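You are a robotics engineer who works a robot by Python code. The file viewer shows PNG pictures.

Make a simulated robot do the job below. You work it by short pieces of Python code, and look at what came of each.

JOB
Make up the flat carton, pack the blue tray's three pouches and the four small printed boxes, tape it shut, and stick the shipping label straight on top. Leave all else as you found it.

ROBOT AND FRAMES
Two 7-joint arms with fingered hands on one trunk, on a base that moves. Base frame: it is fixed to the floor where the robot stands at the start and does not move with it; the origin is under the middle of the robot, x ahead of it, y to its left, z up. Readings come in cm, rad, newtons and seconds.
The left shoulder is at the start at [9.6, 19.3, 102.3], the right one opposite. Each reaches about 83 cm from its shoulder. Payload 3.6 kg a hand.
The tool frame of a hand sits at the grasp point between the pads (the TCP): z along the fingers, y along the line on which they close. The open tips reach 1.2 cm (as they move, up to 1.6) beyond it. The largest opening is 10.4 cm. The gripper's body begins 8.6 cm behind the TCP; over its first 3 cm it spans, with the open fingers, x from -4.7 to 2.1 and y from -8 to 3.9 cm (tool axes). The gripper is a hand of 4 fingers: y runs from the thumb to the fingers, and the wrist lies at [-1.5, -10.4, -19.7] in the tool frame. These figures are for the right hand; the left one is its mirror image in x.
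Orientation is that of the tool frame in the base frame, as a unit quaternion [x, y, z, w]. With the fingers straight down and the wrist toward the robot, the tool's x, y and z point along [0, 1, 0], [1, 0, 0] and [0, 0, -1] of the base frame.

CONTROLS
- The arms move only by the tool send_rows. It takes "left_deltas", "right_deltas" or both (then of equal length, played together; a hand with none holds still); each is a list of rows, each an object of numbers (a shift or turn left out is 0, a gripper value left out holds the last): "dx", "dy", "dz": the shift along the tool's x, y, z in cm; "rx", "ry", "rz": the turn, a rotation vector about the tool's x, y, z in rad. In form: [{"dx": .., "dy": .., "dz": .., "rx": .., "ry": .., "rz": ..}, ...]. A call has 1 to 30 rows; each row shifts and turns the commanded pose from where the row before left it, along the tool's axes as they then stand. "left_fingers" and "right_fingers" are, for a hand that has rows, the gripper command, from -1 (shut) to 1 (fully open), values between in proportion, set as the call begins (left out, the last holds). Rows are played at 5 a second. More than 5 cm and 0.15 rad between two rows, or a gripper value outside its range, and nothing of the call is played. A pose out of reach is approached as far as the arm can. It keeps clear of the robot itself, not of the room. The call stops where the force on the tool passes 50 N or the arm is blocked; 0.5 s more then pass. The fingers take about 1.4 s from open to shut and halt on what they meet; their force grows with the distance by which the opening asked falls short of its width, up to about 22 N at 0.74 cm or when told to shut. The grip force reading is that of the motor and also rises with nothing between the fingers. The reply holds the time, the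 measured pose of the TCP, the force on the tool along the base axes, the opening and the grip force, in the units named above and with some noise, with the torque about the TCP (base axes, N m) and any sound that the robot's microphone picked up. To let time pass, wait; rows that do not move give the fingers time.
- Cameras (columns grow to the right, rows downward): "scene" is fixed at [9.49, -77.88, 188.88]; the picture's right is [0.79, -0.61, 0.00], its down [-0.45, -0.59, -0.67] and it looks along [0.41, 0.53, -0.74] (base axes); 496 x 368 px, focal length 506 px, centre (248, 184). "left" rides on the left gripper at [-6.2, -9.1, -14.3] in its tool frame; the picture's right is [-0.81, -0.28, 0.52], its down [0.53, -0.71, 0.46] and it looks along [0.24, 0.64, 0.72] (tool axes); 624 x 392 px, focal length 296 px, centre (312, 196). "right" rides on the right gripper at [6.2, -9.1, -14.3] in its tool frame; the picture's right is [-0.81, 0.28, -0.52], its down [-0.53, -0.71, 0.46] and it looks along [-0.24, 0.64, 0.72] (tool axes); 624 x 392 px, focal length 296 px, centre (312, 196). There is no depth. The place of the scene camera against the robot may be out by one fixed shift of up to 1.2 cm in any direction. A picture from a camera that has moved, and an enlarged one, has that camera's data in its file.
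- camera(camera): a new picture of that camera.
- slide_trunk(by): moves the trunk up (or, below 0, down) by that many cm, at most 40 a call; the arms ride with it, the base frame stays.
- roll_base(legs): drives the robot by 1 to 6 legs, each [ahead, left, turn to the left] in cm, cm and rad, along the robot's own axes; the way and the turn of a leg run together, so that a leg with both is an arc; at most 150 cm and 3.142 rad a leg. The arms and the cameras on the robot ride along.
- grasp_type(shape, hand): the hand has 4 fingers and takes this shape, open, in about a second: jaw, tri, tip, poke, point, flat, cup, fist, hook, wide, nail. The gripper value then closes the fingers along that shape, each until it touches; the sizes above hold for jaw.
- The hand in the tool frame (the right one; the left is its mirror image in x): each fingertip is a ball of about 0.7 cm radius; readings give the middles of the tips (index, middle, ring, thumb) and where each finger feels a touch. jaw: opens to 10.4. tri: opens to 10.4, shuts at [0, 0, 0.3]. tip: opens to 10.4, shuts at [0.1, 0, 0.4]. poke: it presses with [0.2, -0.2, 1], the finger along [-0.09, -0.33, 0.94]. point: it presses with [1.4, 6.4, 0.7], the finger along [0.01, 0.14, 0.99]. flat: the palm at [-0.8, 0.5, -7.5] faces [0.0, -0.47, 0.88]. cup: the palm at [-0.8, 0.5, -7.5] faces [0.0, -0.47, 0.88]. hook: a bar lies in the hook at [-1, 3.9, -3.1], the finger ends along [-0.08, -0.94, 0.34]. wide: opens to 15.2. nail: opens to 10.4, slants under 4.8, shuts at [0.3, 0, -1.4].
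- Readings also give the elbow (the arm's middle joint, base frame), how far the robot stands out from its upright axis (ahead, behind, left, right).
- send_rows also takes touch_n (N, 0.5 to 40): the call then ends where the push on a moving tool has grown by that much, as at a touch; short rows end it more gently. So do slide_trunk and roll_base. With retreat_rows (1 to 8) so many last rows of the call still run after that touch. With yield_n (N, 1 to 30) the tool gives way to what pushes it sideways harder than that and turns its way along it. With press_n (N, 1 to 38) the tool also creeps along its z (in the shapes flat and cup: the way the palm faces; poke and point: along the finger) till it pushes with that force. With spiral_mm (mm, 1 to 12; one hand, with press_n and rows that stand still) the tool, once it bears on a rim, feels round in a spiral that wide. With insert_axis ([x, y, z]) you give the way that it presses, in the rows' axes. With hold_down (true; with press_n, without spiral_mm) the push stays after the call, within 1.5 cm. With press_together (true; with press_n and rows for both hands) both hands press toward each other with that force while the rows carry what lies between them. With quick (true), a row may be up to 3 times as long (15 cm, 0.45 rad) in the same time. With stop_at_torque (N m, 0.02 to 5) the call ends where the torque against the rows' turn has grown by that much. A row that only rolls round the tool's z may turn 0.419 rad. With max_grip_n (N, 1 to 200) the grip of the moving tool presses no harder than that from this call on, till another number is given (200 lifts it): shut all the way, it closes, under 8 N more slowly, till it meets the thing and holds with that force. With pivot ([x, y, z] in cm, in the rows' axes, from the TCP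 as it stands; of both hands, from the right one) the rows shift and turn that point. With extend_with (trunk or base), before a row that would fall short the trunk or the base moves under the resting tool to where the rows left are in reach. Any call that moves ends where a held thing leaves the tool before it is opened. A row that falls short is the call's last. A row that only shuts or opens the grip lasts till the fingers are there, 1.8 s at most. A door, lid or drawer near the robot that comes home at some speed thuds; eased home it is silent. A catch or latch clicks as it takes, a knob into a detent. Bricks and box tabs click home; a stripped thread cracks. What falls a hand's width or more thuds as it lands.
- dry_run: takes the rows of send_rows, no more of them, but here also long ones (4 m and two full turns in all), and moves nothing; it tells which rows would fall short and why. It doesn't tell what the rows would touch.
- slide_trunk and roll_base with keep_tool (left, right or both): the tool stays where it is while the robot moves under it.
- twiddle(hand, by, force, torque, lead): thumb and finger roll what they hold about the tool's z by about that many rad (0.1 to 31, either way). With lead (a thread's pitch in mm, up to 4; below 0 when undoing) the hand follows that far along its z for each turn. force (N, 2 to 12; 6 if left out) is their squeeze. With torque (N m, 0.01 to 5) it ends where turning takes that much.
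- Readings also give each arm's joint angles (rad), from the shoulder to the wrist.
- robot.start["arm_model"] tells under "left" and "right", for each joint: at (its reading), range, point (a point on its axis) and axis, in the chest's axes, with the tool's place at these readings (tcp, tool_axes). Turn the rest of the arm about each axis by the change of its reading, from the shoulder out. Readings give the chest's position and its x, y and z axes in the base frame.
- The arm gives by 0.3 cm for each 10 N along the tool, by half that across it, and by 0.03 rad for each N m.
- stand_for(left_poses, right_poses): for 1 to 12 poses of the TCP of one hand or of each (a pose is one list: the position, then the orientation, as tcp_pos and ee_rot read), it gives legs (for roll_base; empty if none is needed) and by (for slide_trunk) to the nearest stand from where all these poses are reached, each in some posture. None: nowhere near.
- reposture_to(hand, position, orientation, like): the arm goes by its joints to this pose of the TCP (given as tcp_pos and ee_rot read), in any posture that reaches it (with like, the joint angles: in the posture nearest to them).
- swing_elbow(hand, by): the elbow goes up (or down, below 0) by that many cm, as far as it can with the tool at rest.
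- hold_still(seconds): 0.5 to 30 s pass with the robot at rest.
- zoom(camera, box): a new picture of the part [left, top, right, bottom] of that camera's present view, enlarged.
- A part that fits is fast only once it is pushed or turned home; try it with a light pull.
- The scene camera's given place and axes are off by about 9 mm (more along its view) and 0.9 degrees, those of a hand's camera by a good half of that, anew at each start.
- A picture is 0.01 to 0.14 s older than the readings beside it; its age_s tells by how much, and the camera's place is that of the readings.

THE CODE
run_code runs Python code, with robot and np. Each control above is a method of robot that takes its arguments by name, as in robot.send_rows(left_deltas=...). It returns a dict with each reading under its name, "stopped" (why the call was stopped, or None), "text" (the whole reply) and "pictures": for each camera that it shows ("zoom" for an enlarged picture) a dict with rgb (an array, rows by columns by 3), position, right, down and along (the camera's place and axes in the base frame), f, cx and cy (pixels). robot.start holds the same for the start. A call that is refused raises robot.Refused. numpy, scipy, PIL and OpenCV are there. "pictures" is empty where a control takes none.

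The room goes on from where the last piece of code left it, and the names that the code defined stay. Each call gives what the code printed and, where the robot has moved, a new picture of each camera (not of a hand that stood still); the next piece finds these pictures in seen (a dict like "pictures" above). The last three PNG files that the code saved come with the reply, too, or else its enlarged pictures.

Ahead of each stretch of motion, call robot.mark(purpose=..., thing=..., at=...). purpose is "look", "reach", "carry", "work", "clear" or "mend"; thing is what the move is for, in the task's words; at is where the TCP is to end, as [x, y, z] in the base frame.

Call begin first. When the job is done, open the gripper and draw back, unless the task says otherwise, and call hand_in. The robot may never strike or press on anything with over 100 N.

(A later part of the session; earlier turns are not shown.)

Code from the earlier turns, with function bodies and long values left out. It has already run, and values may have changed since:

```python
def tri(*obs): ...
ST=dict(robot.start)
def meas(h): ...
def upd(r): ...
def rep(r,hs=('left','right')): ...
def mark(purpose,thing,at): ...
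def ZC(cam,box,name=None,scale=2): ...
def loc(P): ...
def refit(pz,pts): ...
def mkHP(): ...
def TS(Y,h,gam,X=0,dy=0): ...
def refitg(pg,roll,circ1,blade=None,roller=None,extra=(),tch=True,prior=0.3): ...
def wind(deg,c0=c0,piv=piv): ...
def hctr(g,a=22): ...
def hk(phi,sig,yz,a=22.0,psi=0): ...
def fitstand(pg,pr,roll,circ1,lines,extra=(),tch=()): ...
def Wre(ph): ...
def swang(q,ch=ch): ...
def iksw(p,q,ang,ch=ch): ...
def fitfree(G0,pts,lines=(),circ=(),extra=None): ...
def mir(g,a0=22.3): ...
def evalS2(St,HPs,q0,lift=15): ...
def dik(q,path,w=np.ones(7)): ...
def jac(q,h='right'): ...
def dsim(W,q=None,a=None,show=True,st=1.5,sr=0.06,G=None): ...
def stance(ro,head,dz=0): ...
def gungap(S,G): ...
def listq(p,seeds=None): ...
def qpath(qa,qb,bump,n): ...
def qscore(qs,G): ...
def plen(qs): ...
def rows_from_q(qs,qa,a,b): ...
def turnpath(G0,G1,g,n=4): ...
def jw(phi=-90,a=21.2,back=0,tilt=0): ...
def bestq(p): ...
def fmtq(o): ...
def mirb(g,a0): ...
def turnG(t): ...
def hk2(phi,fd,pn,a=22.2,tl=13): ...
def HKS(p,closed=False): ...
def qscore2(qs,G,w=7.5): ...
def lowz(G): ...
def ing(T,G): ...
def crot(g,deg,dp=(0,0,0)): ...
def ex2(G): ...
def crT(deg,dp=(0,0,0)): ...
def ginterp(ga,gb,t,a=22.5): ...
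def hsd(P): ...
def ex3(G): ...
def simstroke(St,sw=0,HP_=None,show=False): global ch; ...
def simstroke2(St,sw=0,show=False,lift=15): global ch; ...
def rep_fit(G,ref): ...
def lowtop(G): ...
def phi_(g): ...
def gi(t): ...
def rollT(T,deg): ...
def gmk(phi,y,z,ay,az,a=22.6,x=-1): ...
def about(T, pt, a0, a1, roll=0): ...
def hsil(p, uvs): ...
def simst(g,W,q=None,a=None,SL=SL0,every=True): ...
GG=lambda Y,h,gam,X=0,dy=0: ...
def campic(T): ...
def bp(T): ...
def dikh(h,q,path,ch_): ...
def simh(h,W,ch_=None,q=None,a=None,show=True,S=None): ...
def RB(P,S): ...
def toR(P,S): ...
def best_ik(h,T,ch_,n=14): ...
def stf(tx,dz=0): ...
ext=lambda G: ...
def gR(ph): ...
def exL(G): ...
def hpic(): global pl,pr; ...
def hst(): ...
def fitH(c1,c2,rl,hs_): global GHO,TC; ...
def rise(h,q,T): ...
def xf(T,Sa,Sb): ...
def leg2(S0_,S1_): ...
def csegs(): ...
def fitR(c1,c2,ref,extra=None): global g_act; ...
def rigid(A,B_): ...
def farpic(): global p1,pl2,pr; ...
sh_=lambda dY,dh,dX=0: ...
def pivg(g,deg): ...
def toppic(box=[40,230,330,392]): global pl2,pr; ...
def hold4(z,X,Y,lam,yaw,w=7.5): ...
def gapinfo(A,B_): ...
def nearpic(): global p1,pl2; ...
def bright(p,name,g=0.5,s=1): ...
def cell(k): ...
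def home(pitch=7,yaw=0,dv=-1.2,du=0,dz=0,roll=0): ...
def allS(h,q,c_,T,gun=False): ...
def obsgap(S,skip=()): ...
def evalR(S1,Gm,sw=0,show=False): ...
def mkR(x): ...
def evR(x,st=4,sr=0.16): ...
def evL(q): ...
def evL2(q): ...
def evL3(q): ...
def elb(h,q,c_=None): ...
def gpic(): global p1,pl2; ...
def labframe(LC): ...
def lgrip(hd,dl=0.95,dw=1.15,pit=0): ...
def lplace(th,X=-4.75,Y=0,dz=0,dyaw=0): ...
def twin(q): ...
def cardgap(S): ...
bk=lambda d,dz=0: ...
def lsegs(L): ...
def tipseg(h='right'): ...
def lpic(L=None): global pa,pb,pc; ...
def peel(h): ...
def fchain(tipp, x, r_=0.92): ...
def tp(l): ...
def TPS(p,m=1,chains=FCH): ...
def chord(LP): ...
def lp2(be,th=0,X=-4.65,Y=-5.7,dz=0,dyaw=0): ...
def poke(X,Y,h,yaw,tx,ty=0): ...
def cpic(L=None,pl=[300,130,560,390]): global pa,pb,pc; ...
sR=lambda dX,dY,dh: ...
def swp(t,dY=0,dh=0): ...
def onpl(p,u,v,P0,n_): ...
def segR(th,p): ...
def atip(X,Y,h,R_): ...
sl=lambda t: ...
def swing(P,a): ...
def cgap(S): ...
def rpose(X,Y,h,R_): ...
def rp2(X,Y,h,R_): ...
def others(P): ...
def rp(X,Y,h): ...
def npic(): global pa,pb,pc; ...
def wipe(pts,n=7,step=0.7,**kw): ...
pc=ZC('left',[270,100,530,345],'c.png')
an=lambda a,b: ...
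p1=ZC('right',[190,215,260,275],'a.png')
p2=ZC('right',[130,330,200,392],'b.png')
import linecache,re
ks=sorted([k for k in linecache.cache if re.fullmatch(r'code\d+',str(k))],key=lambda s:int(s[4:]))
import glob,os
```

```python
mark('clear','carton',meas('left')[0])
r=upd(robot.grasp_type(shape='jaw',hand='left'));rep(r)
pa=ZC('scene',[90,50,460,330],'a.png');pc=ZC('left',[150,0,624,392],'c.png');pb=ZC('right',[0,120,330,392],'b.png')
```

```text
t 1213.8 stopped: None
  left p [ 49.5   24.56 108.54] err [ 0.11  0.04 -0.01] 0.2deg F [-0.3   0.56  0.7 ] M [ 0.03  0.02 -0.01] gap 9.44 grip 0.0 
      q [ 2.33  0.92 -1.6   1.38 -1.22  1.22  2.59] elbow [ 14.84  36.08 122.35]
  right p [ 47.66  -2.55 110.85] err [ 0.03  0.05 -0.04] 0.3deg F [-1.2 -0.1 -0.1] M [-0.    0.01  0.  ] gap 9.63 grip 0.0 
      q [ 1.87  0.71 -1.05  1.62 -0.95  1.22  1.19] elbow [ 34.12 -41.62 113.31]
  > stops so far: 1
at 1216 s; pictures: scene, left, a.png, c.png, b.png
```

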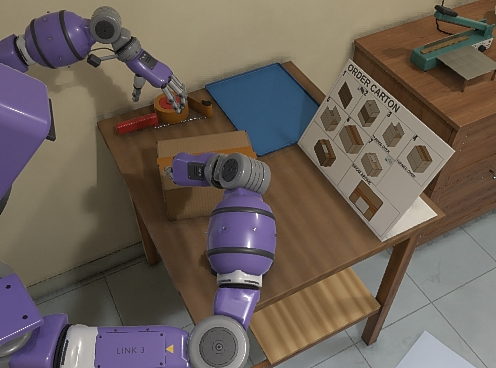

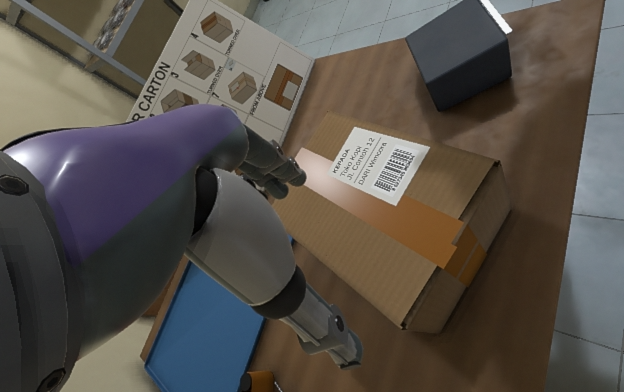

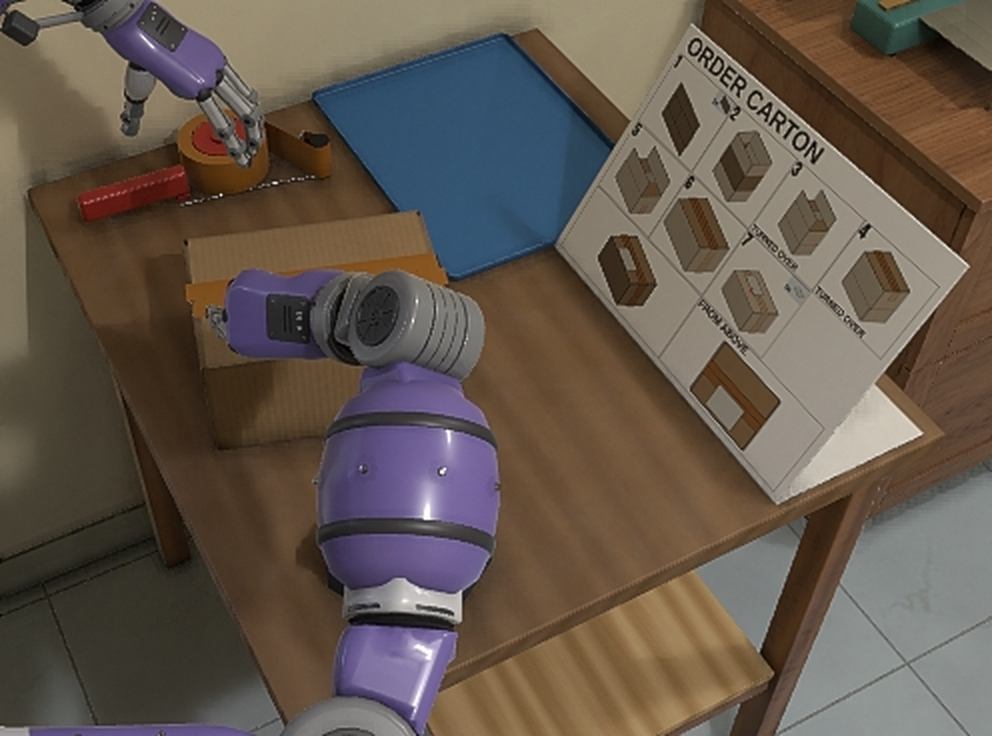

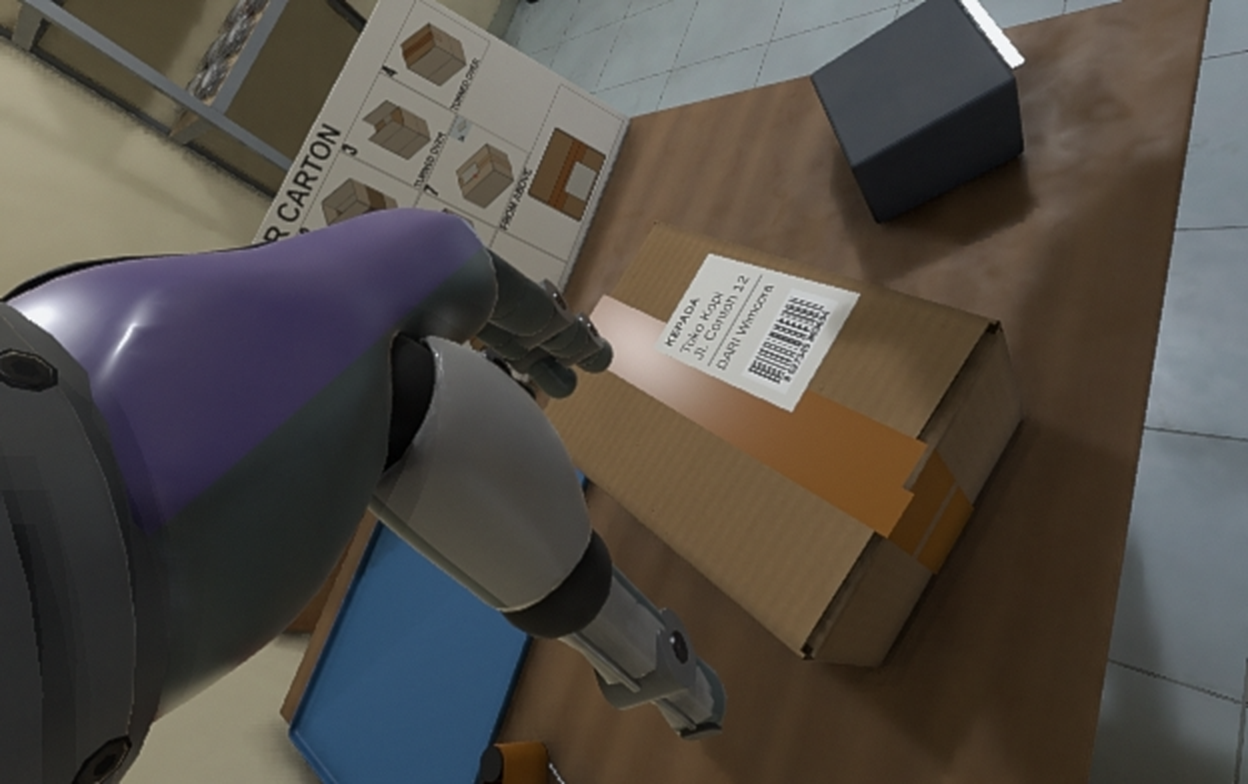

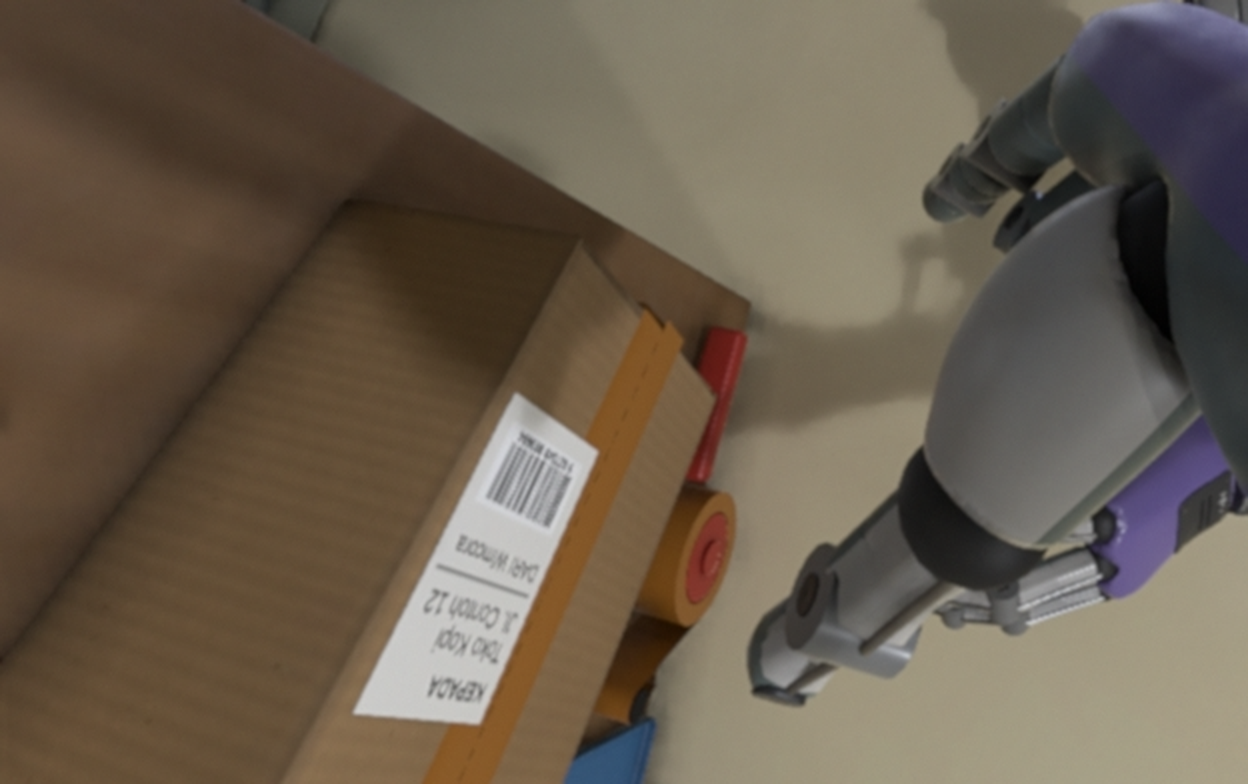

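Request:
hand_in()

```text
Handed in.
```

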